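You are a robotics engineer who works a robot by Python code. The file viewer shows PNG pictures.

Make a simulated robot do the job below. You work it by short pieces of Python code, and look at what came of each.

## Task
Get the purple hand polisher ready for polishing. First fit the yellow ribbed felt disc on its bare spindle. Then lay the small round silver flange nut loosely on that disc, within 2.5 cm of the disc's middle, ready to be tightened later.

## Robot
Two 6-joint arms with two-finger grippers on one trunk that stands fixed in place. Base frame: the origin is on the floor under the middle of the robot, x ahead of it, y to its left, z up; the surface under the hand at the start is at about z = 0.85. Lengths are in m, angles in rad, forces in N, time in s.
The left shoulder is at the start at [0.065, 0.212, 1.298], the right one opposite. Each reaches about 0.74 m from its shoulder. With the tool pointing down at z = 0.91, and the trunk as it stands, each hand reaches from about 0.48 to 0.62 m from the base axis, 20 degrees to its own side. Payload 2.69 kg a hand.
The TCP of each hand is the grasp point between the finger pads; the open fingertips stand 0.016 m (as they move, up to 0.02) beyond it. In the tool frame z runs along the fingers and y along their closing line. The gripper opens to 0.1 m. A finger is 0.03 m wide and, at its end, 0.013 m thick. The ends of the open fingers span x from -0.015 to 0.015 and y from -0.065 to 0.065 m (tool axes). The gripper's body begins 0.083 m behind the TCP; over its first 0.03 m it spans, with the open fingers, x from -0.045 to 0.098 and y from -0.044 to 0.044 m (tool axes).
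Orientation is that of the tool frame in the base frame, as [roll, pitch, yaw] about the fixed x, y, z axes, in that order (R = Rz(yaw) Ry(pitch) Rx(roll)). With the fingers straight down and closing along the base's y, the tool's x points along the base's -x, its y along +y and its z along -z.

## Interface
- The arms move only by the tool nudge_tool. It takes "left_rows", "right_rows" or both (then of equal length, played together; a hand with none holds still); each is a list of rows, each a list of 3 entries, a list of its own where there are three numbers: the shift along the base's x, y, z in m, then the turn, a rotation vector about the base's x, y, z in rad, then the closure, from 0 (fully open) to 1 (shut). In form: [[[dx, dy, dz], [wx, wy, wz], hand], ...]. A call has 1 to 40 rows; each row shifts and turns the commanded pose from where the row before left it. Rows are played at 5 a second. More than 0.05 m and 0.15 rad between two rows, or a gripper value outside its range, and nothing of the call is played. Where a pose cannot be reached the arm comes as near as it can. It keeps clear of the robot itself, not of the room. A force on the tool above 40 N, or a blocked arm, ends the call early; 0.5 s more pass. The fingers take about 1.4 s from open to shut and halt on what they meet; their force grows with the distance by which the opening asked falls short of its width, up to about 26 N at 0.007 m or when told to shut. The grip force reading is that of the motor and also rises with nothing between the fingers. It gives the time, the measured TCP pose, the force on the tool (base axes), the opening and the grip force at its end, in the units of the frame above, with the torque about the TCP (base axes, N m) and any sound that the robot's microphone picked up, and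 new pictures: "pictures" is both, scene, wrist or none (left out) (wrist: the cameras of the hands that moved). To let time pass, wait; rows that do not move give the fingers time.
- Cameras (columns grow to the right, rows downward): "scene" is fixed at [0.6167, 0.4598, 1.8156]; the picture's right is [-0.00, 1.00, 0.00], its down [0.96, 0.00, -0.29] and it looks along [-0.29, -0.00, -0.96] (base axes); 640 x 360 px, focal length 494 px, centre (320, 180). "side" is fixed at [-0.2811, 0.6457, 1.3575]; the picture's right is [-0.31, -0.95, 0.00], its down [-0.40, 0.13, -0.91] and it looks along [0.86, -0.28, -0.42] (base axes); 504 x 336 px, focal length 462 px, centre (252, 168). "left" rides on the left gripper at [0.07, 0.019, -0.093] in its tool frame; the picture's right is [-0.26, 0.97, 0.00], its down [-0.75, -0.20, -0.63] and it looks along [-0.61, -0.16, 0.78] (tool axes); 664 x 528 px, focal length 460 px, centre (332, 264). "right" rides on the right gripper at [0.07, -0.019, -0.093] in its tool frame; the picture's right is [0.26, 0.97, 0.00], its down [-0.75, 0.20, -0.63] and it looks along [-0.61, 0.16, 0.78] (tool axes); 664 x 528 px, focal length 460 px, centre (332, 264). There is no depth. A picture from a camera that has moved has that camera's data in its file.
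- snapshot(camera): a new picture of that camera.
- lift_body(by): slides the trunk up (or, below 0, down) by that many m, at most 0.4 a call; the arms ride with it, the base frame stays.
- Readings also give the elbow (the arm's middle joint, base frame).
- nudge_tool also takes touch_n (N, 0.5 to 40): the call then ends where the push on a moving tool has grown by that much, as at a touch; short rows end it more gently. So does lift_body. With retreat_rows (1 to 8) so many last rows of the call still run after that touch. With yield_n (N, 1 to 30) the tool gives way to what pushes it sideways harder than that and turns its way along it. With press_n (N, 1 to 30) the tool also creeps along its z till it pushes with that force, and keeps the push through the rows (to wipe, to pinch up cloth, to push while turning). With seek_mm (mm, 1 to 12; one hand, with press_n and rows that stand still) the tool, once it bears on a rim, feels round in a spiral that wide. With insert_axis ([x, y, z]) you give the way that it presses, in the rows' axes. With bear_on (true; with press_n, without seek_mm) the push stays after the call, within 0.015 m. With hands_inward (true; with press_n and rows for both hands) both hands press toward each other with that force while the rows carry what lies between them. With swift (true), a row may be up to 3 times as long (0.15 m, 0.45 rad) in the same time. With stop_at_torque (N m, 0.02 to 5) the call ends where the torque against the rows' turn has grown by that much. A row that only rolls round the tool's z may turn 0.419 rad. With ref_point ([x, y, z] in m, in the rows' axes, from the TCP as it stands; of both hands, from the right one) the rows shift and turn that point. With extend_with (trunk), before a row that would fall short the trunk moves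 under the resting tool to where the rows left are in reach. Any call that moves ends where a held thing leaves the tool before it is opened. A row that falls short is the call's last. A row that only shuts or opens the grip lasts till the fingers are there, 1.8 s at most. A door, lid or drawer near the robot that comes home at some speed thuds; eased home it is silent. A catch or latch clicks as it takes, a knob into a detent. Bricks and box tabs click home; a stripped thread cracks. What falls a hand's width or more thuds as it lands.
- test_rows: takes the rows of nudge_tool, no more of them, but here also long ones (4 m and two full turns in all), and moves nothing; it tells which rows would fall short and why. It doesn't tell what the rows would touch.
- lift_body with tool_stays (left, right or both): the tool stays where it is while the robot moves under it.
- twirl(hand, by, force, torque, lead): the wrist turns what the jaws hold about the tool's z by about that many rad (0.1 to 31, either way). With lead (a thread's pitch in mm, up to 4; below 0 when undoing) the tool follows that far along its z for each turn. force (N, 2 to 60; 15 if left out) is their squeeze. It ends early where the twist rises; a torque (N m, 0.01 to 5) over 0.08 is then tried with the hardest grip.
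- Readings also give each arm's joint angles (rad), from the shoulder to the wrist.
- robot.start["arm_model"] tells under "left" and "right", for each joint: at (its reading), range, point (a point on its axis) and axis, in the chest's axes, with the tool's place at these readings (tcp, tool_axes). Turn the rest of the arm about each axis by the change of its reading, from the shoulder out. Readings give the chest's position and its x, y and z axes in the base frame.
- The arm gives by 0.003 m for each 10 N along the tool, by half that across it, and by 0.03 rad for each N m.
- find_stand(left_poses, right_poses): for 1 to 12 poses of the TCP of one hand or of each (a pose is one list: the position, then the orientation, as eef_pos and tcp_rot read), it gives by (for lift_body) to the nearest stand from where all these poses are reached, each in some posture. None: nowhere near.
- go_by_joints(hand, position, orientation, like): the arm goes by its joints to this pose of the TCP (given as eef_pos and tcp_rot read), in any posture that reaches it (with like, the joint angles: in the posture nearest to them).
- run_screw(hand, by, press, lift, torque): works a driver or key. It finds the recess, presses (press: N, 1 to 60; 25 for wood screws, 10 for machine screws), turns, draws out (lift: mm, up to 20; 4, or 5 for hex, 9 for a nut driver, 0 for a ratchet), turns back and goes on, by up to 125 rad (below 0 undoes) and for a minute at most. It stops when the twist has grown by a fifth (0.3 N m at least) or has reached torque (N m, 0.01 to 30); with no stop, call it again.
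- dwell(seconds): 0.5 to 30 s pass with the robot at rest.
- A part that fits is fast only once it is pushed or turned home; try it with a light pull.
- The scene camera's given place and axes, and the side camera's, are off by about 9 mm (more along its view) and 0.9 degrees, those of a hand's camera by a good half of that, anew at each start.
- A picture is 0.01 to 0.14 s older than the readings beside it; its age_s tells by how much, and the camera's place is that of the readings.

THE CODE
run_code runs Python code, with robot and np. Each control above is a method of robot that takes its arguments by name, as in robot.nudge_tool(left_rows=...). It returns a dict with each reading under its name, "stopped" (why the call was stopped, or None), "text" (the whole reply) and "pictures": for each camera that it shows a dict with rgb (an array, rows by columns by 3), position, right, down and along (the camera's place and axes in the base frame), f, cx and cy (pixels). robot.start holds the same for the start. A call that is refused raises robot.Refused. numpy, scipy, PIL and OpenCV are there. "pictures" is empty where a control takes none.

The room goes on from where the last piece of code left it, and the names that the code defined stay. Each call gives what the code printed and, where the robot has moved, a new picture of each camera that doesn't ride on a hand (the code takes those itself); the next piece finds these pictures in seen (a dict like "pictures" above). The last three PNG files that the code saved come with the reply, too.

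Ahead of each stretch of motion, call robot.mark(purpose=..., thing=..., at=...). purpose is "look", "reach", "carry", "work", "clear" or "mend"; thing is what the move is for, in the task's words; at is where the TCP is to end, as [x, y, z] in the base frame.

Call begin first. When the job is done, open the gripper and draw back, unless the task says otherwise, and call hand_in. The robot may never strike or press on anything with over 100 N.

Request:
begin()

```text
The code runs in /workdir/runs/start0.
t: 0.0
left_eef_pos: [0.3182, 0.4061, 1.1007]
left_tcp_rot: [-3.141, -0.003, 3.14]
left_wrist_force: [0.4, -1.2, 0.3]
left_torque: [0.0, -0.01, 0.02]
left_width: 0.0999
left_finger_force: 0.2
left_joint angles: [-0.255, 1.998, 0.0, 2.32, 1.724, -1.098, 0.688]
left_elbow: [0.1027, 0.477, 1.4113]
right_eef_pos: [0.5227, 0.0702, 1.1709]
right_tcp_rot: [3.141, 0.0, 3.14]
right_wrist_force: [-0.4, 0.4, 0.2]
right_torque: [0.0, -0.04, -0.02]
right_width: 0.0999
right_finger_force: 0.0
right_joint angles: [1.576, -0.106, 0.0, 0.534, -2.84, 1.972, -2.597]
right_elbow: [0.3512, -0.0882, 1.3067]
trunk travel left (down, up): [-0.855, 0.085]
chest position: [-0.0, -0.0006, 1.2963]
chest axes: [[1.0, -0.0002, -0.0002], [0.0002, 1.0, -0.0002], [0.0002, 0.0002, 1.0]]
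at 0 s; pictures: scene, side
```

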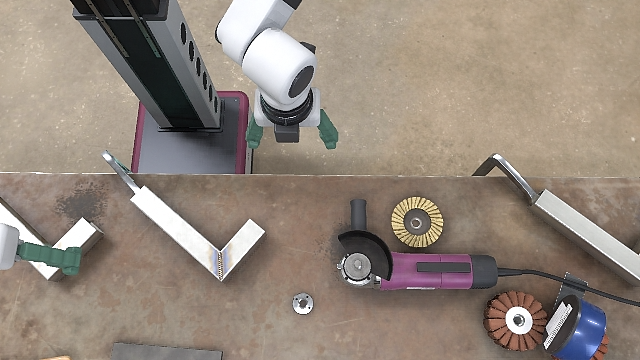

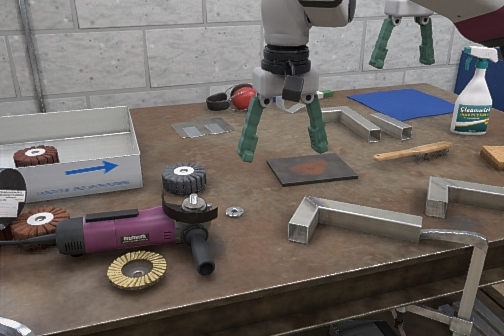

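```python
from PIL import Image
import cv2, json
print(robot.start.keys())
P0=robot.start['pictures']
for k,v in P0.items():
    print(k,{a:(b if a!='rgb' else b.shape) for a,b in v.items()})
def save(p,name,box=None,s=1):
    im=Image.fromarray(p['rgb'] if isinstance(p,dict) else p)
    if box: im=im.crop(box)
    if s!=1: im=im.resize((int(im.width*s),int(im.height*s)),Image.BICUBIC)
    im.save(name)
save(P0['scene'],'a.png',(270,170,530,350),5)
save(P0['side'],'b.png',(40,150,280,310),5)
L=robot.snapshot(camera='left')
print(L.keys())
L0=L['pictures']['left']
print({a:(b if a!='rgb' else b.shape) for a,b in L0.items()})
save(L0,'c.png',None,1.5)
print(robot.start['arm_model'])
```

```text
dict_keys(['stopped', 'text', 't', 'left_eef_pos', 'left_tcp_rot', 'left_wrist_force', 'left_torque', 'left_width', 'left_finger_force', 'left_joint angles', 'left_elbow', 'right_eef_pos', 'right_tcp_rot', 'right_wrist_force', 'right_torque', 'right_width', 'right_finger_force', 'right_joint angles', 'right_elbow', 'trunk travel left (down, up)', 'chest position', 'chest axes', 'pictures', 'arm_model'])
scene {'position': array([0.6167, 0.4598, 1.8156]), 'right': array([-0.0049,  1.    ,  0.    ]), 'down': array([ 0.9569,  0.0047, -0.2903]), 'along': array([-0.2903, -0.0014, -0.9569]), 'f': 494.5, 'cx': 320.0, 'cy': 180.0, 'age_s': 0.107, 'rgb': (360, 640, 3)}
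right {'position': array([0.4532, 0.0513, 1.2659]), 'right': array([-0.2572,  0.9663, -0.0015]), 'down': array([0.7505, 0.2007, 0.6296]), 'along': array([ 0.6086,  0.1608, -0.777 ]), 'f': 459.7, 'cx': 332.0, 'cy': 264.0, 'age_s': 0.102, 'rgb': (528, 664, 3)}
left {'position': array([0.2494, 0.4254, 1.1926]), 'right': array([ 0.2601,  0.9656, -0.001 ]), 'down': array([ 0.751 , -0.2017,  0.6287]), 'along': array([ 0.6069, -0.1643, -0.7776]), 'f': 459.7, 'cx': 332.0, 'cy': 264.0, 'age_s': 0.116, 'rgb': (528, 664, 3)}
side {'position': array([-0.2811,  0.6457,  1.3575]), 'right': array([-0.3089, -0.9511,  0.    ]), 'down': array([-0.4016,  0.1304, -0.9065]), 'along': array([ 0.8622, -0.28  , -0.4222]), 'f': 461.6, 'cx': 252.0, 'cy': 168.0, 'age_s': 0.101, 'rgb': (336, 504, 3)}
dict_keys(['stopped', 'text', 'taken', 'pictures'])
{'position': array([0.2494, 0.4254, 1.1926]), 'right': array([ 0.2601,  0.9656, -0.001 ]), 'down': array([ 0.751 , -0.2017,  0.6287]), 'along': array([ 0.6069, -0.1643, -0.7776]), 'f': 459.7, 'cx': 332.0, 'cy': 264.0, 'age_s': 0.116, 'rgb': (528, 664, 3)}
{'left': {'at': [-0.25552, 1.99858, 0.0, 2.32007, 1.72526, -1.09729, 0.68731], 'range': [[-1.15192, 2.96706], [-0.40143, 2.56563], [0.0, 0.0], [0.03491, 2.51327], [-2.86234, 2.86234], [-2.00713, 2.00713], [-3.00197, 3.00197]], 'point': [[0.0698, 0.1477, 0.0001], [0.065, 0.2118, 0.0007], [0.0678, 0.2904, 0.0362], [0.1009, 0.4759, 0.1123], [0.1714, 0.453, 0.0817], [0.3174, 0.4064, 0.0086], [0.3174, 0.4064, -0.0464]], 'axis': [[0.0, -0.9553, -0.2957], [0.9676, 0.0747, -0.2413], [0.0, 0.0, 0.0], [-0.2505, 0.4055, -0.8791], [-0.6865, 0.5658, 0.4567], [-0.636, -0.7717, 0.0002], [0.0007, -0.0003, 1.0]], 'slides': [False, False, False, False, False, False, False], 'tcp': [0.3173, 0.4065, -0.1964], 'tool_axes':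 [[-1.0, 0.002, 0.0007], [0.002, 1.0, 0.0003], [-0.0007, 0.0003, -1.0]]}, 'right': {'at': [1.57621, -0.10612, 0.0, 0.53494, -2.84017, 1.97205, -2.59705], 'range': [[-1.15192, 2.96706], [-0.40143, 2.56563], [0.0, 0.0], [0.03491, 2.51327], [-2.86234, 2.86234], [-2.00713, 2.00713], [-3.00197, 3.00197]], 'point': [[0.0698, -0.1483, 0.0], [0.0888, -0.2069, 0.0183], [0.1681, -0.1742, 0.0086], [0.3529, -0.0898, 0.0124], [0.4252, -0.0556, 0.0176], [0.5218, 0.0694, 0.0802], [0.5218, 0.0694, 0.0252]], 'axis': [[0.0, -0.9554, 0.2953], [0.0055, -0.2953, -0.9554], [0.0, 0.0, 0.0], [0.395, -0.8771, 0.2734], [0.7875, 0.4765, 0.3909], [-0.5177, 0.8556, -0.0001], [0.0004, 0.0001, -1.0]], 'slides': [False, False, False, False, False, False, False], 'tcp': [0.5219, 0.0694, -0.1248], 'tool_axes': [[-1.0, 0.0004, -0.0004], [0.0004, 1.0, 0.0001], [0.0004, 0.0001, -1.0]]}}
at 0 s; pictures: a.png, b.png, c.png
```

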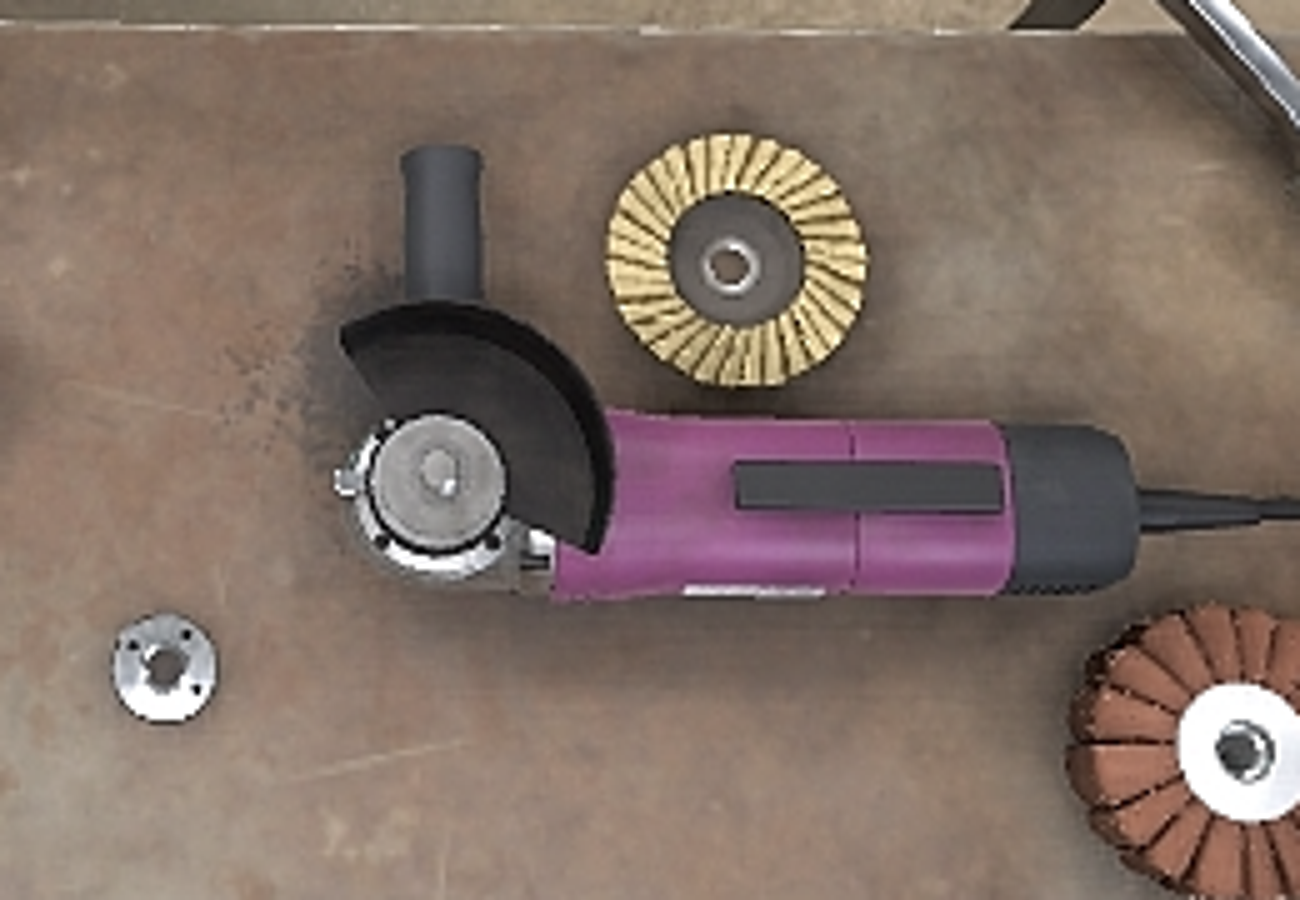

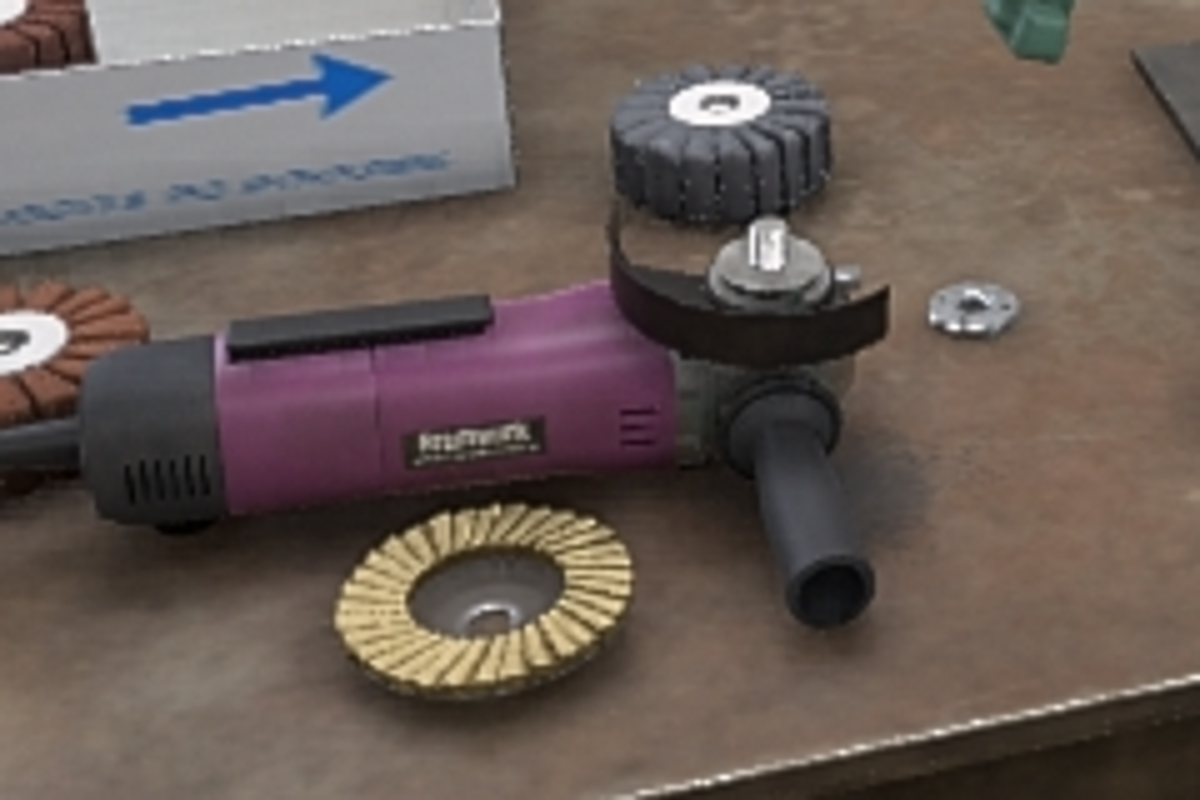

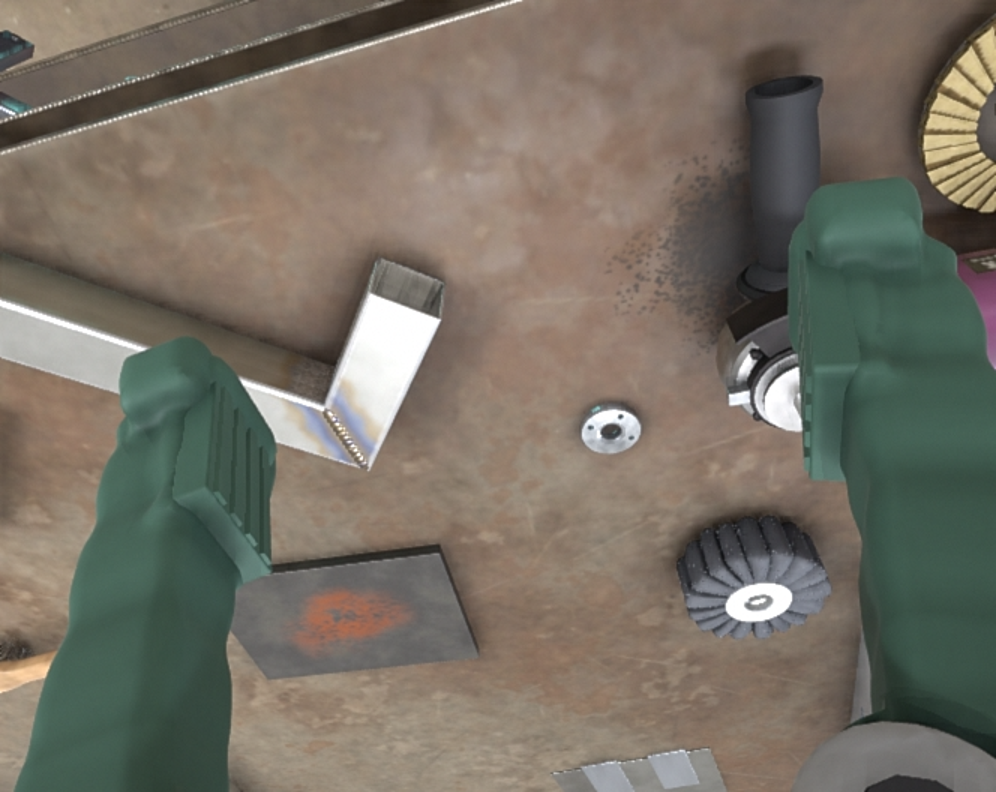

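```python
def ray(p,u,v):
    d=np.array(p['along'])+np.array(p['right'])*(u-p['cx'])/p['f']+np.array(p['down'])*(v-p['cy'])/p['f']
    return np.array(p['position']),d/np.linalg.norm(d)
def onz(p,u,v,z):
    o,d=ray(p,u,v); return o+d*(z-o[2])/d[2]
def proj(p,X):
    r=np.array(X)-p['position']; z=r@p['along']
    return np.array([p['cx']+p['f']*(r@p['right'])/z,p['cy']+p['f']*(r@p['down'])/z])
def tri(obs):
    A=np.zeros((3,3));b=np.zeros(3)
    for p,u,v in obs:
        o,d=ray(p,u,v);M=np.eye(3)-np.outer(d,d);A+=M;b+=M@o
    X=np.linalg.solve(A,b)
    return X,[np.round(proj(p,X)-[u,v],1) for p,u,v in obs]
S,D=P0['scene'],P0['side']
sc=lambda x,y:(S,270+x/5,170+y/5)
sd=lambda x,y:(D,40+x/5,150+y/5)
lf=lambda x,y:(L0,x/1.5,y/1.5)
print('nut',tri([sc(164,666),sd(974,302),lf(611,431)]))
print('nut',tri([sc(164,666),sd(974,302)]))
print('spindle top',tri([sc(440,468),sd(769,224)]))
print('disc hole',tri([sc(730,265),sd(490,620)]))
print('disc centre top',tri([sc(737,259),sd(484,592)]))
print('handle end',tri([sc(442,152),sd(831,590),lf(785,88)]))
for z in (0.85,0.86,0.87):
    print(z,onz(*sc(607,259),z),onz(*sc(868,259),z),onz(*sc(737,132),z),onz(*sc(737,387),z))
save(P0['right'],'c.png',None,1.5)
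save(P0['scene'],'a.png',None,2.5)
save(P0['side'],'b.png',None,3)
```

```text
nut (array([0.5664053 , 0.41850433, 0.84730153]), [array([-4.4, -0.9]), array([-3.7, -0.1]), array([ 0.4, -1.1])])
nut (array([0.56598535, 0.41882355, 0.8466691 ]), [array([-4.2, -1.1]), array([-3.8,  0.3])])
spindle top (array([0.50225923, 0.51819558, 0.93508811]), [array([-4.7, -0.9]), array([-4.4,  0. ])])
disc hole (array([0.41017272, 0.64187293, 0.84491174]), [array([-4.4, -0.5]), array([-5.1, -0.1])])
disc centre top (array([0.41036396, 0.64251913, 0.85707705]), [array([-4.4, -0.5]), array([-5. , -0.2])])
handle end (array([0.36775948, 0.5274236 , 0.86134404]), [array([-3.8, -0.8]), array([-4.8,  0. ]), array([-0.7, -0.4])])
0.85 [0.40997014 0.60087153 0.85      ] [0.40946124 0.70472909 0.85      ] [0.35741939 0.65533464 0.85      ] [0.46084202 0.64992931 0.85      ]
0.86 [0.41211109 0.59941055 0.86      ] [0.41160745 0.70219254 0.86      ] [0.36010457 0.65330963 0.86      ] [0.46245613 0.64796028 0.86      ]
0.87 [0.41425203 0.59794958 0.87      ] [0.41375367 0.699656   0.87      ] [0.36278974 0.65128463 0.87      ] [0.46407023 0.64599125 0.87      ]
at 0 s; pictures: c.png, a.png, b.png
```

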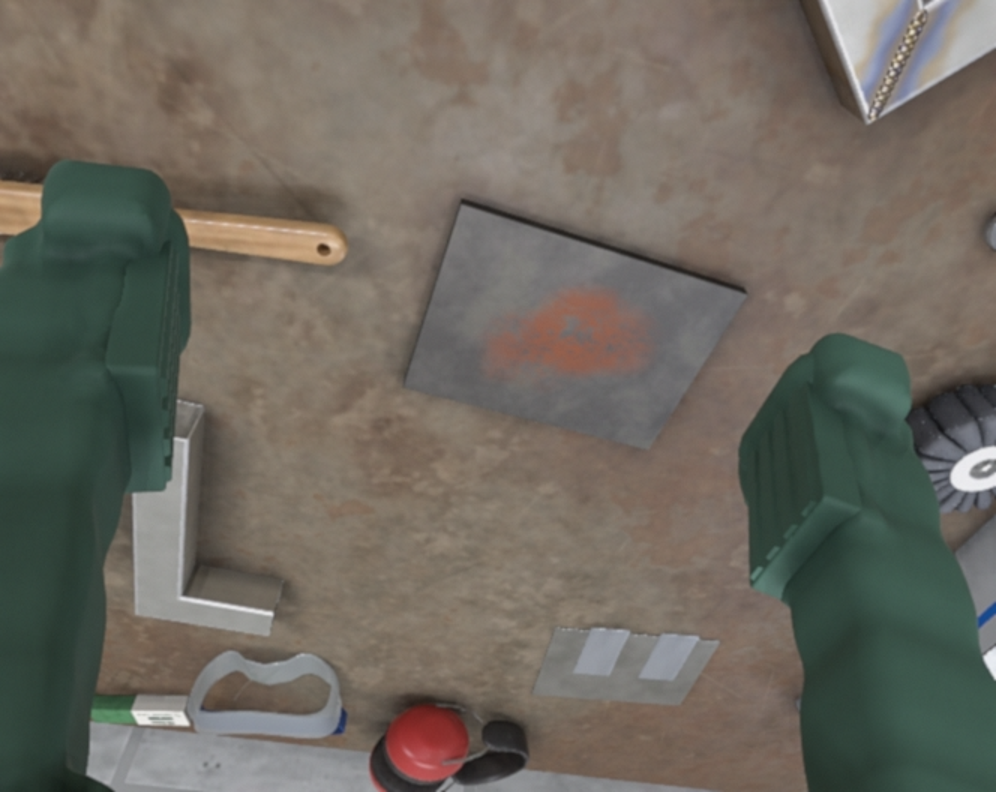

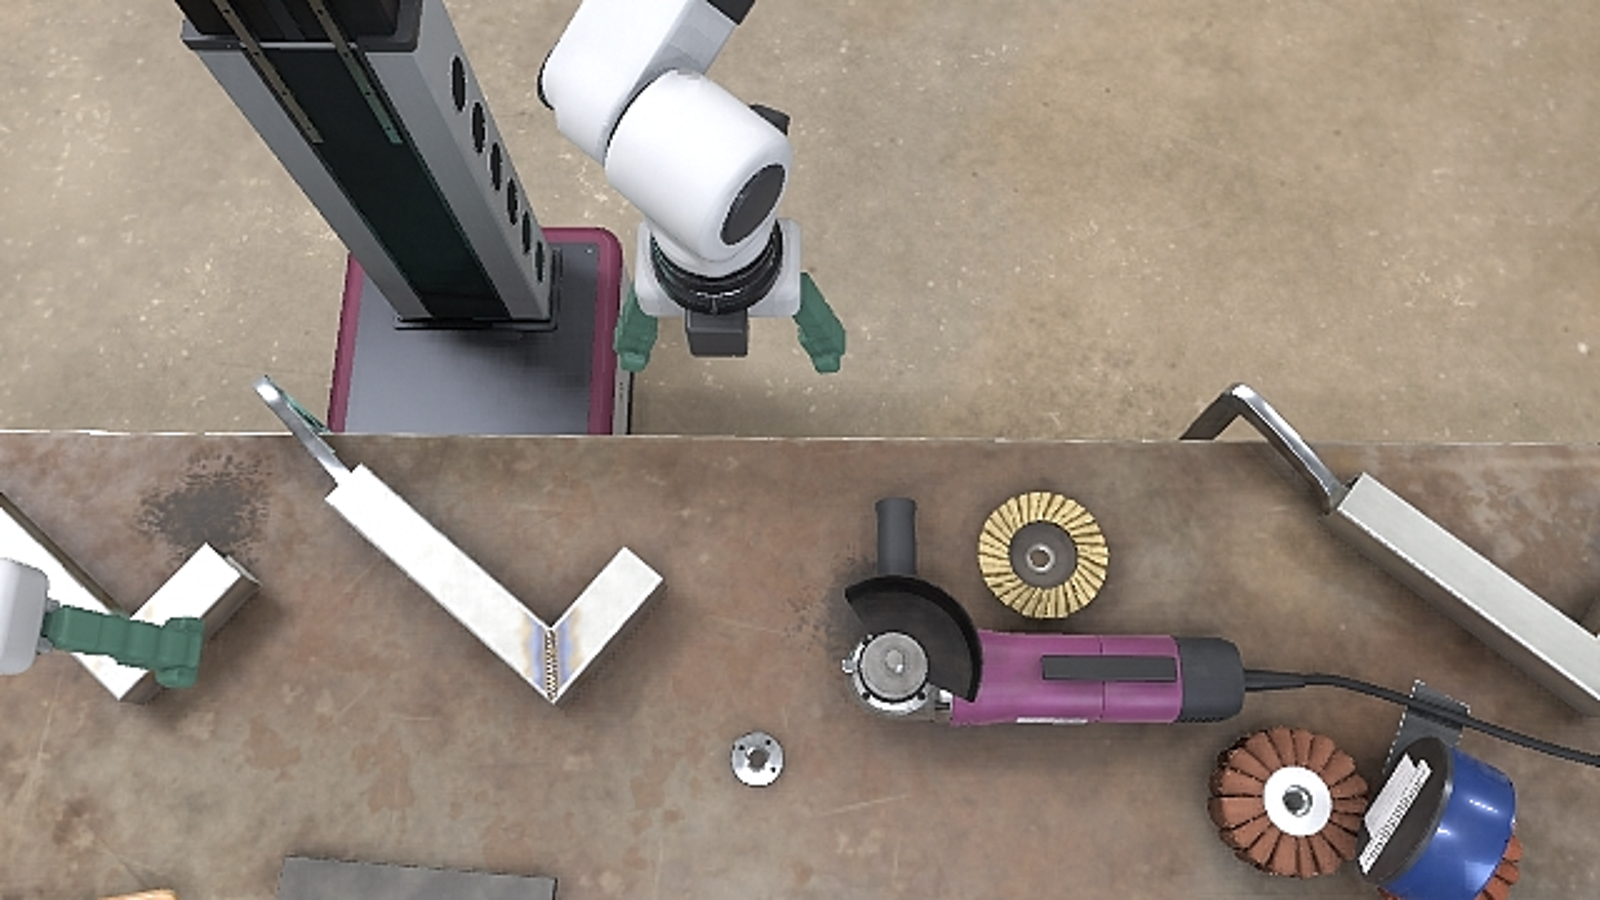

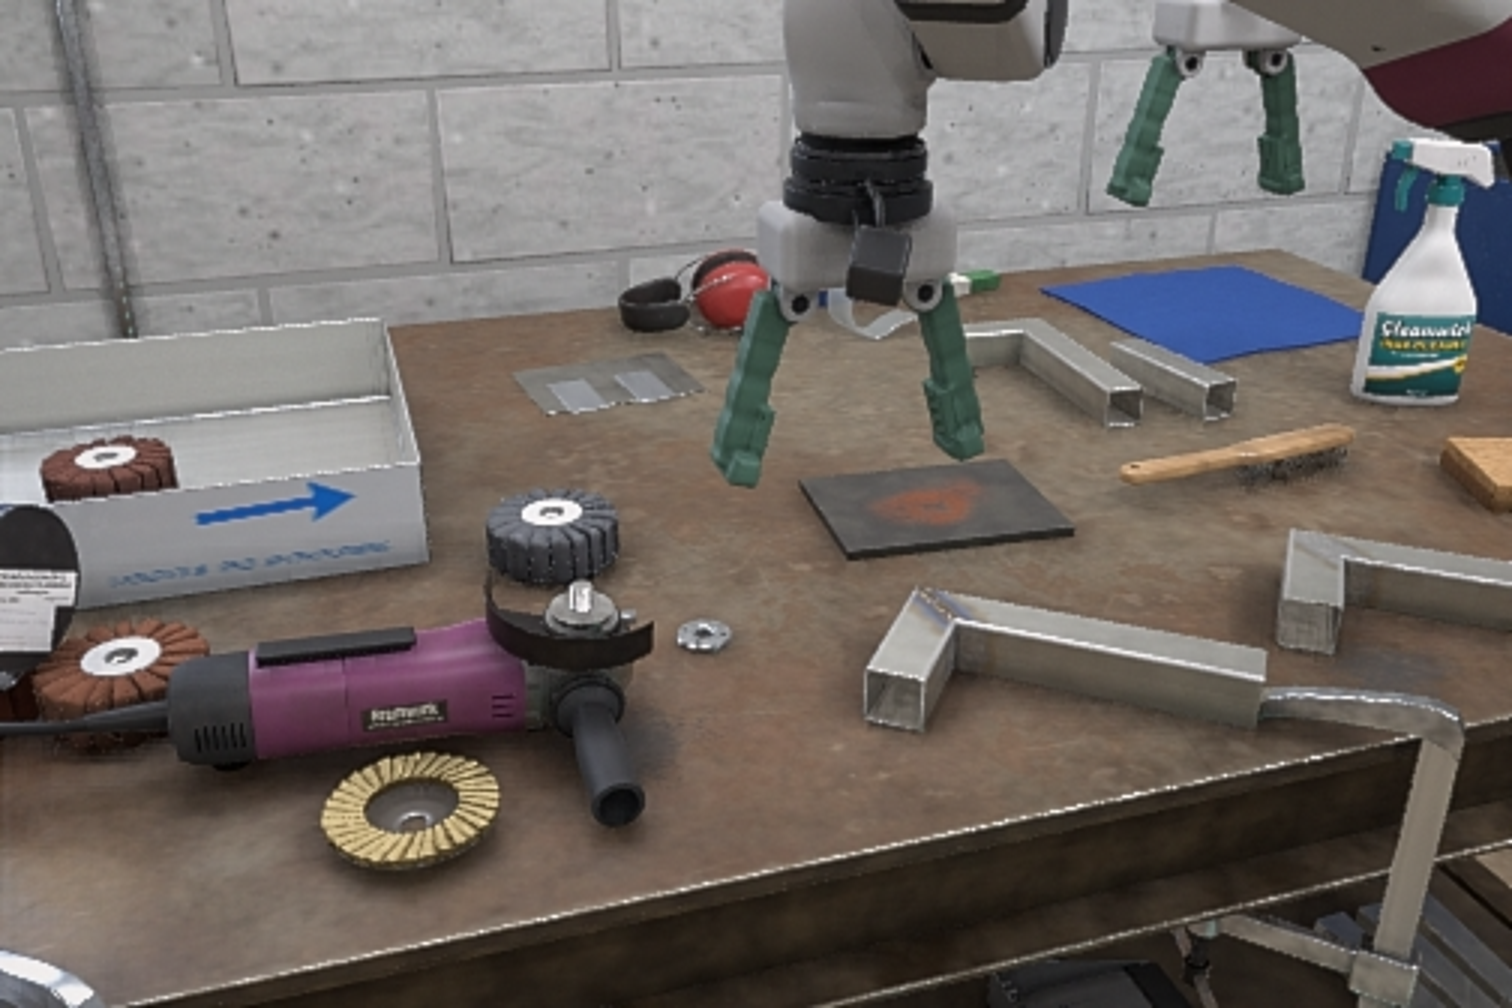

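```python
from scipy.spatial.transform import Rotation as Rot
from scipy.optimize import least_squares
AM=robot.start['arm_model']['left']
def fk(q,chest=np.array([0,-0.0006,1.2963])):
    R=np.eye(3);t=np.zeros(3);pts=[]
    for i in range(7):
        a=np.array(AM['axis'][i]);p=np.array(AM['point'][i])
        pts.append(R@p+t+chest)
        if np.linalg.norm(a)<.5: continue
        Ri=Rot.from_rotvec(a/np.linalg.norm(a)*(q[i]-AM['at'][i])).as_matrix()
        t=t+R@(p-Ri@p);R=R@Ri
    return R@np.array(AM['tcp'])+t+chest,R@np.array(AM['tool_axes']).T,pts
lo=np.array([r[0] for r in AM['range']]);hi=np.array([r[1] for r in AM['range']]);idx=[0,1,3,4,5,6]
def ik(p,R,q0,dz=0):
    ch=np.array([0,-0.0006,1.2963+dz])
    def f(x):
        q=np.zeros(7);q[idx]=x;pp,RR,_=fk(q,ch)
        return np.r_[pp-p,0.2*Rot.from_matrix(RR@R.T).as_rotvec()]
    r=least_squares(f,np.clip(np.array(q0)[idx],lo[idx]+1e-3,hi[idx]-1e-3),bounds=(lo[idx],hi[idx]))
    q=np.zeros(7);q[idx]=r.x
    return q,np.linalg.norm(r.fun)
Rd=np.diag([-1.,1,-1])
def ori(yaw=0,tilt=0):
    # tilt: about tool y, fingers leaning outward (toward -tool x)
    return Rot.from_euler('z',yaw,degrees=True).as_matrix()@Rot.from_euler('y',-tilt,degrees=True).as_matrix()@Rd
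def pose(p,R): return list(map(float,p))+list(map(float,Rot.from_matrix(R).as_euler('xyz')))
q0=np.array(robot.start['left_joint angles'])
T={'disc':[0.41,0.607,0.868],'discup':[0.41,0.607,1.0],'spin':[0.502,0.482,0.945],'spinup':[0.502,0.482,1.0],'nut':[0.566,0.42,0.865],'nutup':[0.566,0.42,0.99],'nutplace':[0.502,0.52,0.95]}
for dz in (-0.1,-0.15,-0.2):
  for tilt in (0,10):
    print(dz,tilt)
    for k,p in T.items():
        q,e=ik(np.array(p),ori(0,tilt),q0,dz);print('  ',k,np.round(q,2),round(e,4))
print(robot.find_stand(left_poses=[pose(p,ori()) for p in T.values()])['text'])
```

```text
-0.1 0
   disc [ 0.66  0.94  0.    0.63  0.76 -1.57 -0.53] 0.0
   discup [ 0.69  1.14  0.    0.97  0.91 -1.93 -0.36] 0.0
   spin [ 0.79  0.76  0.    1.06  0.65 -1.94 -0.13] 0.0
   spinup [ 0.92  0.81  0.    0.97  0.65 -2.01 -0.17] 0.0119
   nut [ 1.09  0.5   0.    0.3   0.39 -1.44 -0.24] 0.0067
   nutup [ 1.14  0.6   0.    0.67  0.44 -1.89 -0.16] 0.0
   nutplace [ 0.91  0.8   0.    0.76  0.59 -1.82 -0.3 ] 0.0
-0.1 10
   disc [ 0.37  1.04  0.    1.03  1.02 -1.47 -0.35] 0.0
   discup [ 0.42  1.29  0.    1.24  1.24 -1.7  -0.2 ] 0.0
   spin [ 0.61  0.84  0.    1.35  0.81 -1.83  0.01] 0.0
   spinup [ 0.69  0.92  0.    1.39  0.89 -1.95  0.06] 0.0
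   nut [ 0.8   0.54  0.    0.89  0.48 -1.56 -0.1 ] 0.0
   nutup [ 0.91  0.66  0.    1.13  0.59 -1.91 -0.  ] 0.0
   nutplace [ 0.67  0.89  0.    1.16  0.81 -1.77 -0.13] 0.0
-0.15 0
   disc [ 0.61  1.02  0.    0.86  0.85 -1.73 -0.42] 0.0
   discup [ 0.81  1.18  0.    0.92  0.89 -2.01 -0.4 ] 0.0053
   spin [ 0.9   0.81  0.    1.    0.66 -2.01 -0.15] 0.0099
   spinup [-0.62  2.57  0.    1.76  2.44 -0.52  0.01] 0.0923
   nut [ 1.11  0.54  0.    0.44  0.4  -1.63 -0.21] 0.0
   nutup [-0.92  2.57  0.    1.35  0.03  0.69  2.41] 0.1007
   nutplace [ 0.98  0.85  0.    0.81  0.61 -1.95 -0.29] 0.0
-0.15 10
   disc [ 0.36  1.14  0.    1.16  1.11 -1.56 -0.27] 0.0
   discup [ 0.53  1.35  0.    1.22  1.26 -1.81 -0.19] 0.0
   spin [ 0.68  0.91  0.    1.39  0.88 -1.94  0.06] 0.0
   spinup [-0.66  2.57  0.    1.87  2.05 -0.3   0.4 ] 0.0686
   nut [ 0.82  0.59  0.    1.03  0.53 -1.72 -0.05] 0.0
   nutup [ 1.01  0.69  0.    1.13  0.61 -2.01  0.01] 0.0014
   nutplace [ 0.74  0.95  0.    1.2   0.86 -1.88 -0.09] 0.0
-0.2 0
   disc [ 0.64  1.1   0.    0.95  0.9  -1.85 -0.37] 0.0
   discup [ 0.7   1.33  0.    1.17  1.14 -2.01 -0.23] 0.0244
   spin [-0.63  2.57  0.    1.8   2.35 -0.47  0.09] 0.0929
   spinup [-0.54  2.57  0.    1.61  2.63 -0.73 -0.17] 0.088
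   nut [ 1.11  0.58  0.    0.64  0.43 -1.82 -0.16] 0.0
   nutup [-0.64  2.57  0.    1.97  1.34 -0.16  1.12] 0.1335
   nutplace [-0.71  2.57  0.    1.53  2.7  -0.63 -0.29] 0.0918
-0.2 10
   disc [ 0.39  1.24  0.    1.22  1.2  -1.64 -0.21] 0.0
   discup [ 0.7   1.36  0.    1.15  1.21 -1.95 -0.23] 0.0
   spin [-0.69  2.57  0.    1.88  1.95 -0.27  0.49] 0.0686
   spinup [-0.54  2.57  0.    1.63  2.63 -0.62 -0.17] 0.0647
   nut [ 0.87  0.63  0.    1.11  0.57 -1.85 -0.01] 0.0
   nutup [-0.84  2.57  0.    1.32  0.01  0.7   2.45] 0.073
   nutplace [-0.73  2.57  0.    1.51  2.8  -0.55 -0.38] 0.07
by: None
at 0 s; pictures: scene, side
```

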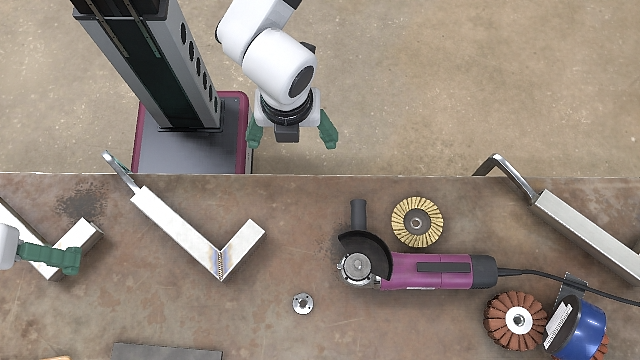

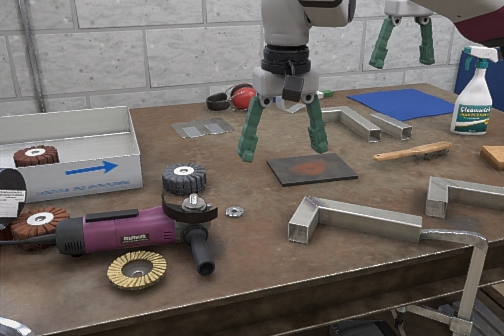

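```python
qq=np.array([0.7,0.9,0,0.9,0.7,-1.7,-0.3])
T={'disc':([0.41,0.607,0.866],0),'discup':([0.42,0.59,0.985],0),'spin':([0.502,0.482,0.945],0),'spinup':([0.502,0.482,0.98],0),'nut':([0.566,0.42,0.865],10),'nutup':([0.54,0.46,0.98],10),'nutplace':([0.502,0.52,0.95],10)}
for dz in (-0.04,-0.06,-0.08):
    print(dz)
    for k,(p,t) in T.items():
        q,e=ik(np.array(p),ori(0,t),qq,dz);print('  ',k,np.round(q,2),round(e,4))
print(robot.find_stand(left_poses=[pose(p,ori(0,t)) for p,t in T.values()])['text'])
for k,(p,t) in T.items(): print(k,robot.find_stand(left_poses=[pose(p,ori(0,t))])['text'])
save(L0,'a.png',(460,0,664,320),4)
save(P0['side'],'b.png',(95,185,255,300),8)
```

```text
-0.04
   disc [ 0.71  0.85  0.    0.36  0.7  -1.32 -0.63] 0.0102
   discup [ 0.6   1.01  0.    0.97  0.86 -1.78 -0.34] 0.0
   spin [ 0.75  0.69  0.    0.92  0.58 -1.77 -0.19] 0.0
   spinup [ 0.77  0.73  0.    1.01  0.62 -1.87 -0.15] 0.0
   nut [ 0.88  0.48  0.    0.48  0.45 -1.26 -0.22] 0.0
   nutup [ 0.74  0.7   0.    1.11  0.63 -1.74 -0.08] 0.0
   nutplace [ 0.63  0.81  0.    1.03  0.74 -1.62 -0.2 ] 0.0
-0.06
   disc [ 0.74  0.87  0.    0.37  0.69 -1.38 -0.63] 0.0053
   discup [ 0.61  1.04  0.    1.    0.89 -1.83 -0.32] 0.0
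   spin [ 0.76  0.72  0.    0.98  0.61 -1.83 -0.16] 0.0
   spinup [ 0.79  0.76  0.    1.05  0.64 -1.93 -0.13] 0.0
   nut [ 0.82  0.5   0.    0.68  0.46 -1.39 -0.17] 0.0
   nutup [ 0.76  0.72  0.    1.14  0.65 -1.79 -0.06] 0.0
   nutplace [ 0.64  0.84  0.    1.09  0.77 -1.67 -0.17] 0.0
-0.08
   disc [ 0.77  0.9   0.    0.37  0.69 -1.43 -0.64] 0.001
   discup [ 0.63  1.07  0.    1.03  0.91 -1.88 -0.3 ] 0.0
   spin [ 0.77  0.74  0.    1.02  0.63 -1.89 -0.14] 0.0
   spinup [ 0.81  0.78  0.    1.08  0.66 -1.98 -0.12] 0.0
   nut [ 0.8   0.52  0.    0.8   0.47 -1.48 -0.13] 0.0
   nutup [ 0.78  0.74  0.    1.17  0.67 -1.84 -0.04] 0.0
   nutplace [ 0.65  0.87  0.    1.13  0.79 -1.72 -0.15] 0.0
by: None
disc by: None
discup by: None
spin by: None
spinup by: None
nut by: -0.2
nutup by: -0.1
nutplace by: -0.1
at 0 s; pictures: scene, side, a.png, b.png
```

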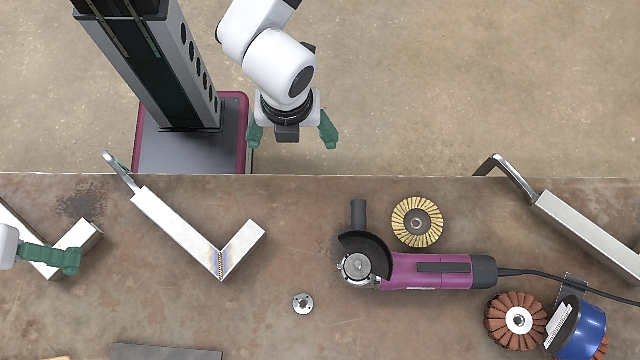

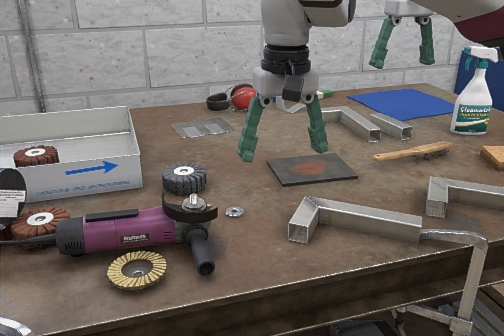

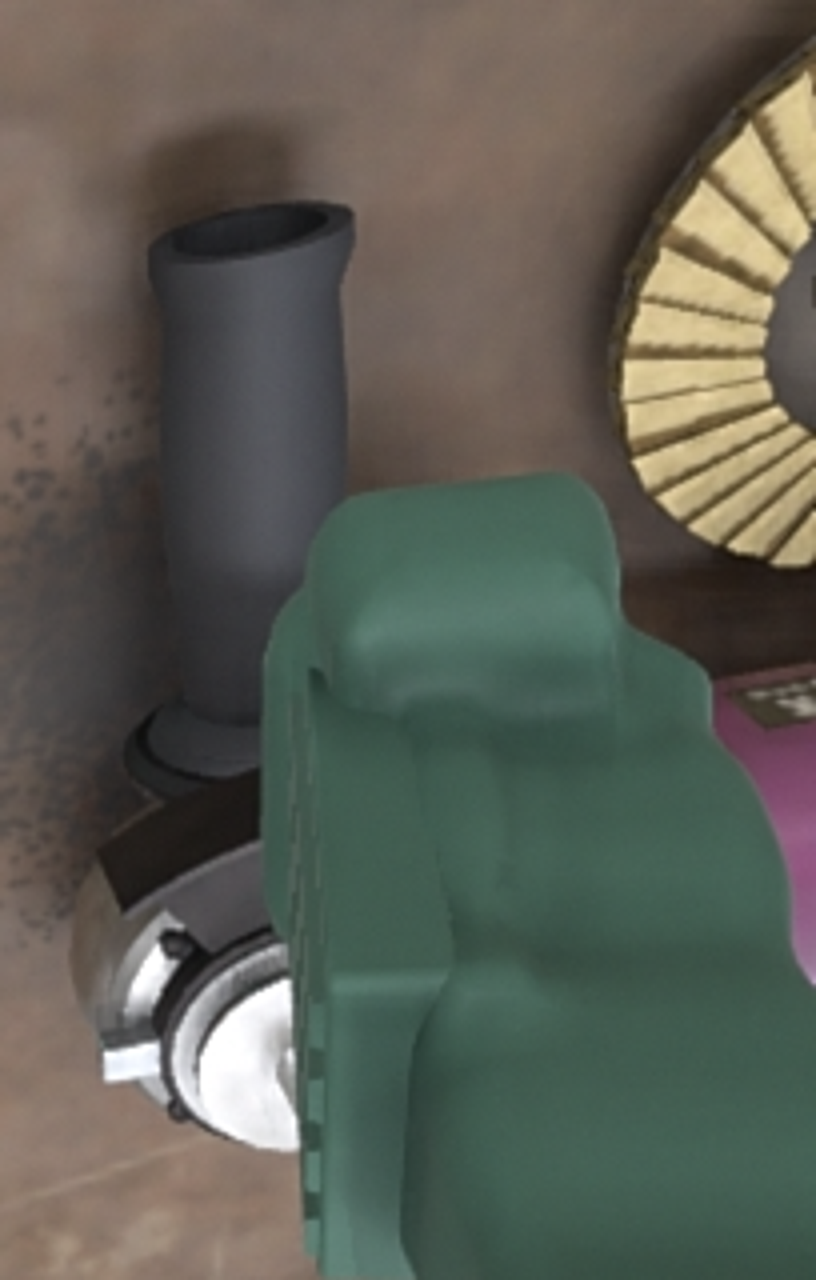

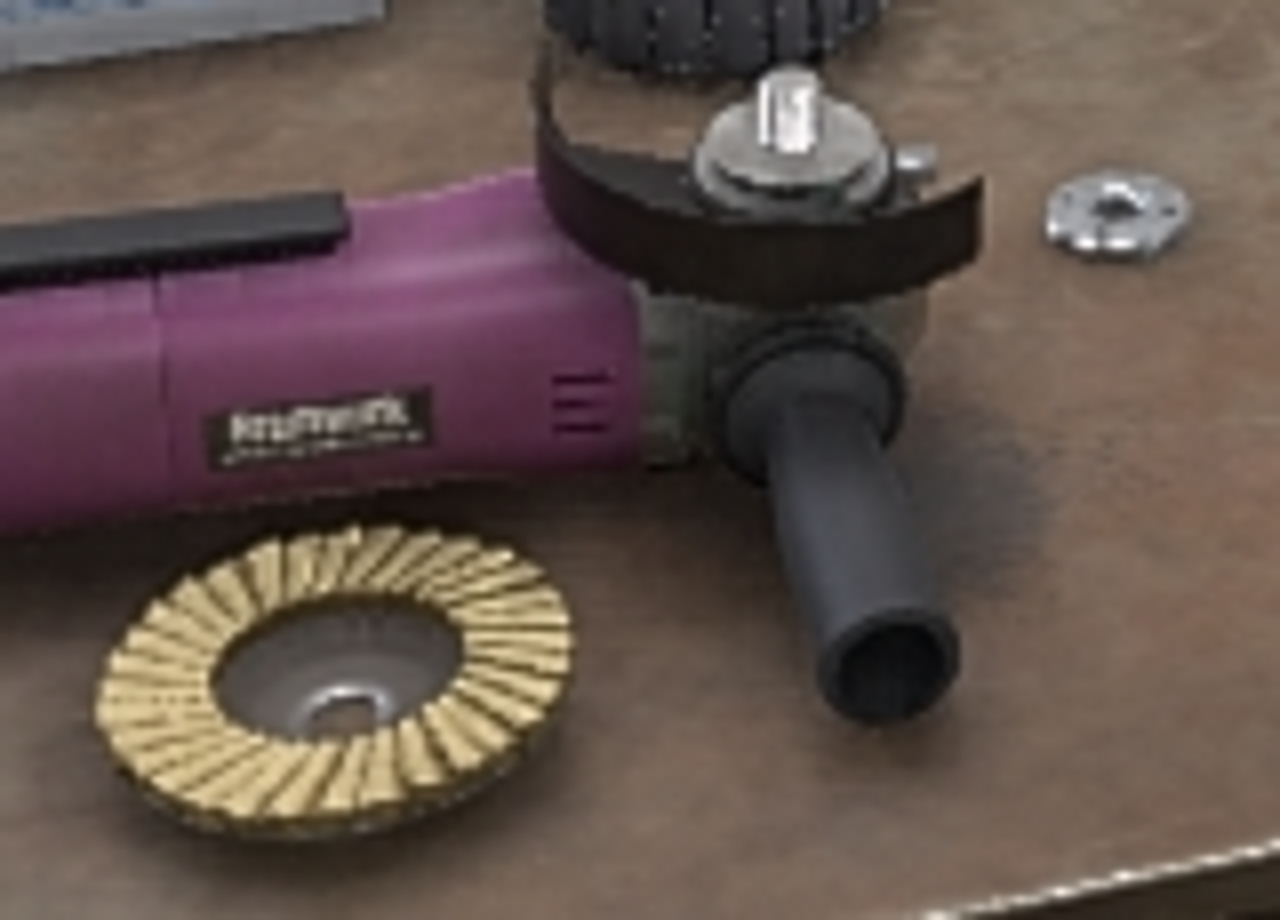

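```python
def cur(r):
    return np.array(r['left_eef_pos']),Rot.from_euler('xyz',r['left_tcp_rot']).as_matrix()
p_c,R_c=cur(robot.start)
def rowto(p0,R0,p,R,g): return [list(map(float,np.array(p)-p0)),list(map(float,Rot.from_matrix(R@R0.T).as_rotvec())),g]
for k,(p,t) in T.items():
    r=robot.test_rows(left_rows=[rowto(p_c,R_c,p,ori(0,t),0)])
    print(k,r['text'])
for k in ('disc','discup','spin','spinup'):
    for yaw,t in ((0,5),(0,10),(40,5),(40,10),(40,15),(40,20)):
        print(k,yaw,t,robot.find_stand(left_poses=[pose(T[k][0],ori(yaw,t))])['text'])
```

```text
disc left hand would fall short: row 1 (row 1: the arm is stretched; short by 0.033 m and 0.0 rad; the last pose is in reach with the trunk moved by -0.1 m; with extend_with the robot looks for a place from which the rows are in reach)
discup every row is in reach
spin every row is in reach
spinup every row is in reach
nut left hand would fall short: row 1 (row 1: the arm is stretched; short by 0.018 m and 0.0 rad; the last pose is in reach with the trunk moved by -0.15 m; with extend_with the robot looks for a place from which the rows are in reach)
nutup every row is in reach
nutplace every row is in reach
disc 0 5 by: None
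disc 0 10 by: -0.2
disc 40 5 by: -0.2
disc 40 10 by: -0.2
disc 40 15 by: -0.2
disc 40 20 by: -0.2
discup 0 5 by: -0.1
discup 0 10 by: -0.1
discup 40 5 by: -0.1
discup 40 10 by: -0.1
discup 40 15 by: -0.1
discup 40 20 by: -0.1
spin 0 5 by: -0.1
spin 0 10 by: -0.1
spin 40 5 by: -0.1
spin 40 10 by: -0.1
spin 40 15 by: -0.1
spin 40 20 by: -0.1
spinup 0 5 by: -0.1
spinup 0 10 by: -0.1
spinup 40 5 by: -0.1
spinup 40 10 by: -0.1
spinup 40 15 by: -0.1
spinup 40 20 by: -0.1
at 0 s; pictures: scene, side
```

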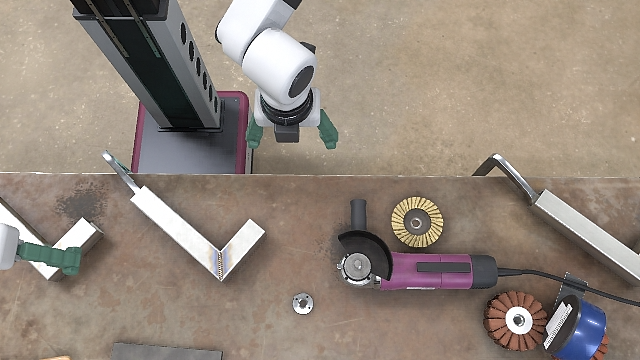

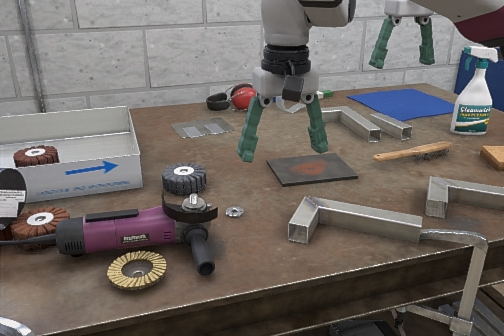

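```python
robot.mark(purpose='reach',thing='yellow ribbed felt disc',at=[0.41,0.607,0.868])
r=robot.lift_body(by=-0.11)
print(r['text'])
L1=robot.snapshot(camera='left')['pictures']['left']
R1=robot.snapshot(camera='right')['pictures']['right']
save(L1,'a.png',None,2)
print({a:(b if a!='rgb' else b.shape) for a,b in L1.items()})
```

```text
t: 1.8
left_eef_pos: [0.3165, 0.4074, 0.9905]
left_tcp_rot: [-3.141, -0.003, 3.14]
left_wrist_force: [-0.7, 0.3, 0.0]
left_torque: [0.02, -0.02, 0.02]
left_width: 0.0999
left_finger_force: 0.0
left_joint angles: [-0.253, 1.998, 0.0, 2.32, 1.726, -1.1, 0.686]
left_elbow: [0.1006, 0.4742, 1.2988]
right_eef_pos: [0.5221, 0.0703, 1.0622]
right_tcp_rot: [3.141, 0.0, 3.14]
right_wrist_force: [0.0, 1.3, 0.0]
right_torque: [-0.01, -0.01, 0.01]
right_width: 0.0999
right_finger_force: 0.0
right_joint angles: [1.578, -0.106, 0.0, 0.532, -2.84, 1.972, -2.597]
right_elbow: [0.3512, -0.0916, 1.2005]
trunk travel left (down, up): [-0.745, 0.195]
chest position: [-0.0001, 0.0002, 1.1868]
chest axes: [[1.0, 0.0, 0.0002], [0.0, 1.0, 0.0001], [-0.0002, -0.0001, 1.0]]
{'position': array([0.2469, 0.4242, 1.0826]), 'right': array([0.2609, 0.9654, 0.0016]), 'down': array([ 0.7503, -0.2038,  0.629 ]), 'along': array([ 0.6075, -0.1629, -0.7774]), 'f': 459.7, 'cx': 332.0, 'cy': 264.0, 'age_s': 0.119, 'rgb': (528, 664, 3)}
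at 2 s; pictures: scene, side, a.png
```

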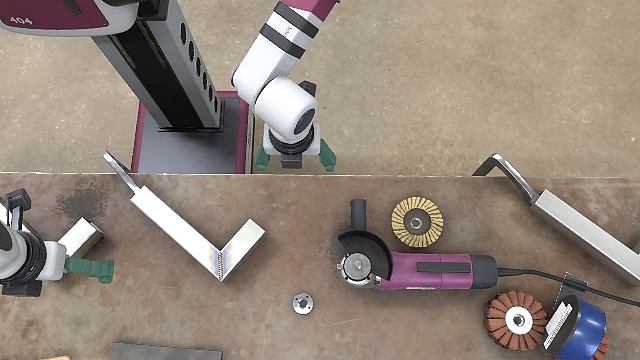

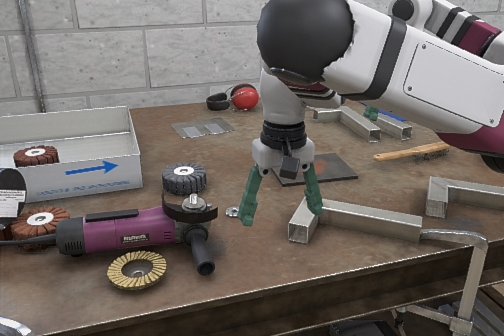

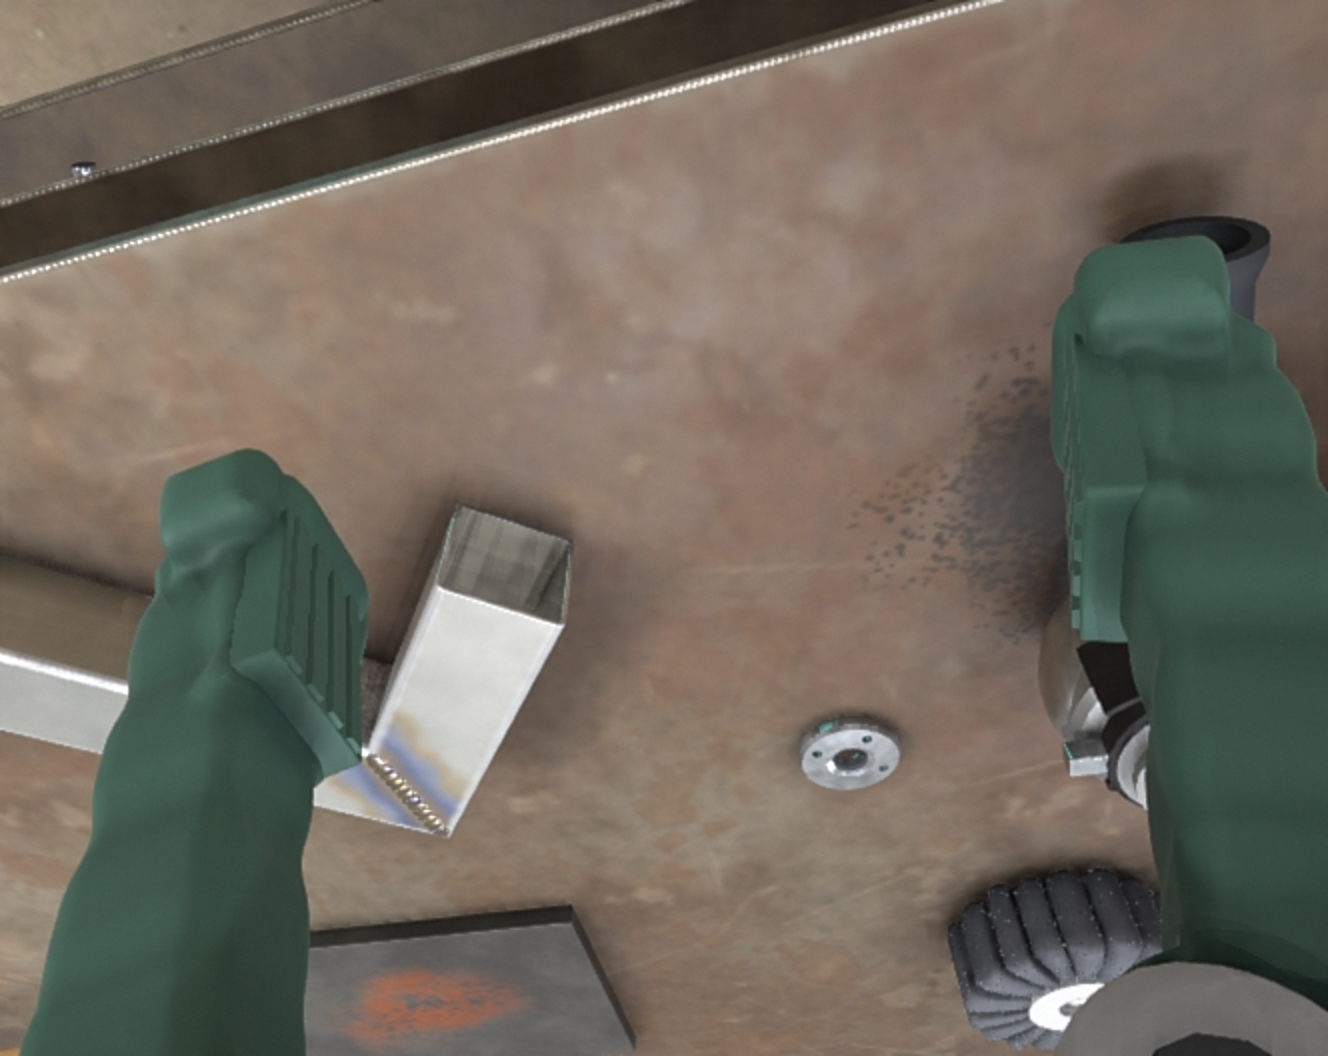

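```python
def line(p0,R0,p,R,g0,g1,n,ease=True):
    s=np.linspace(0,1,n+1)
    if ease: s=0.5*s+0.5*(3*s**2-2*s**3)
    d=np.array(p)-p0;w=Rot.from_matrix(R@R0.T).as_rotvec()
    return [[list(map(float,d*(s[i+1]-s[i]))),list(map(float,w*(s[i+1]-s[i]))),float(g0+(g1-g0)*(i+1)/n)] for i in range(n)]
p_c,R_c=cur(r)
rows=line(p_c,R_c,[0.38,0.548,0.965],ori(0,0),0,0.58,7)
print(robot.test_rows(left_rows=rows)['text'])
r=robot.nudge_tool(left_rows=rows)
print(r['text'])
r2=r
L2=robot.snapshot(camera='left')['pictures']['left']
save(L2,'a.png',None,2)
```

```text
every row is in reach
t: 3.8
left_eef_pos: [0.3795, 0.5462, 0.9646]
left_tcp_rot: [-3.141, 0.004, 3.138]
left_wrist_force: [0.0, -0.2, 0.6]
left_torque: [0.0, -0.01, 0.03]
left_width: 0.0421
left_finger_force: 0.0
left_joint angles: [0.26, 1.283, 0.0, 1.58, 1.297, -1.817, 0.084]
left_elbow: [0.1436, 0.4821, 1.1189]
right_eef_pos: [0.5222, 0.0707, 1.0618]
right_tcp_rot: [3.141, 0.0, 3.14]
right_wrist_force: [0.5, -0.2, -0.4]
right_torque: [0.0, 0.01, 0.01]
right_width: 0.0999
right_finger_force: 0.0
right_joint angles: [1.574, -0.106, 0.0, 0.534, -2.841, 1.97, -2.597]
right_elbow: [0.3512, -0.0916, 1.2005]
left joints allow a turn about the tool's z of: [2.967, -2.793]
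trunk travel left (down, up): [-0.745, 0.195]
chest position: [0.0003, 0.0008, 1.1879]
chest axes: [[1.0, -0.0001, 0.0001], [0.0001, 1.0, 0.0], [-0.0001, 0.0, 1.0]]
at 4 s; pictures: scene, side, a.png
```

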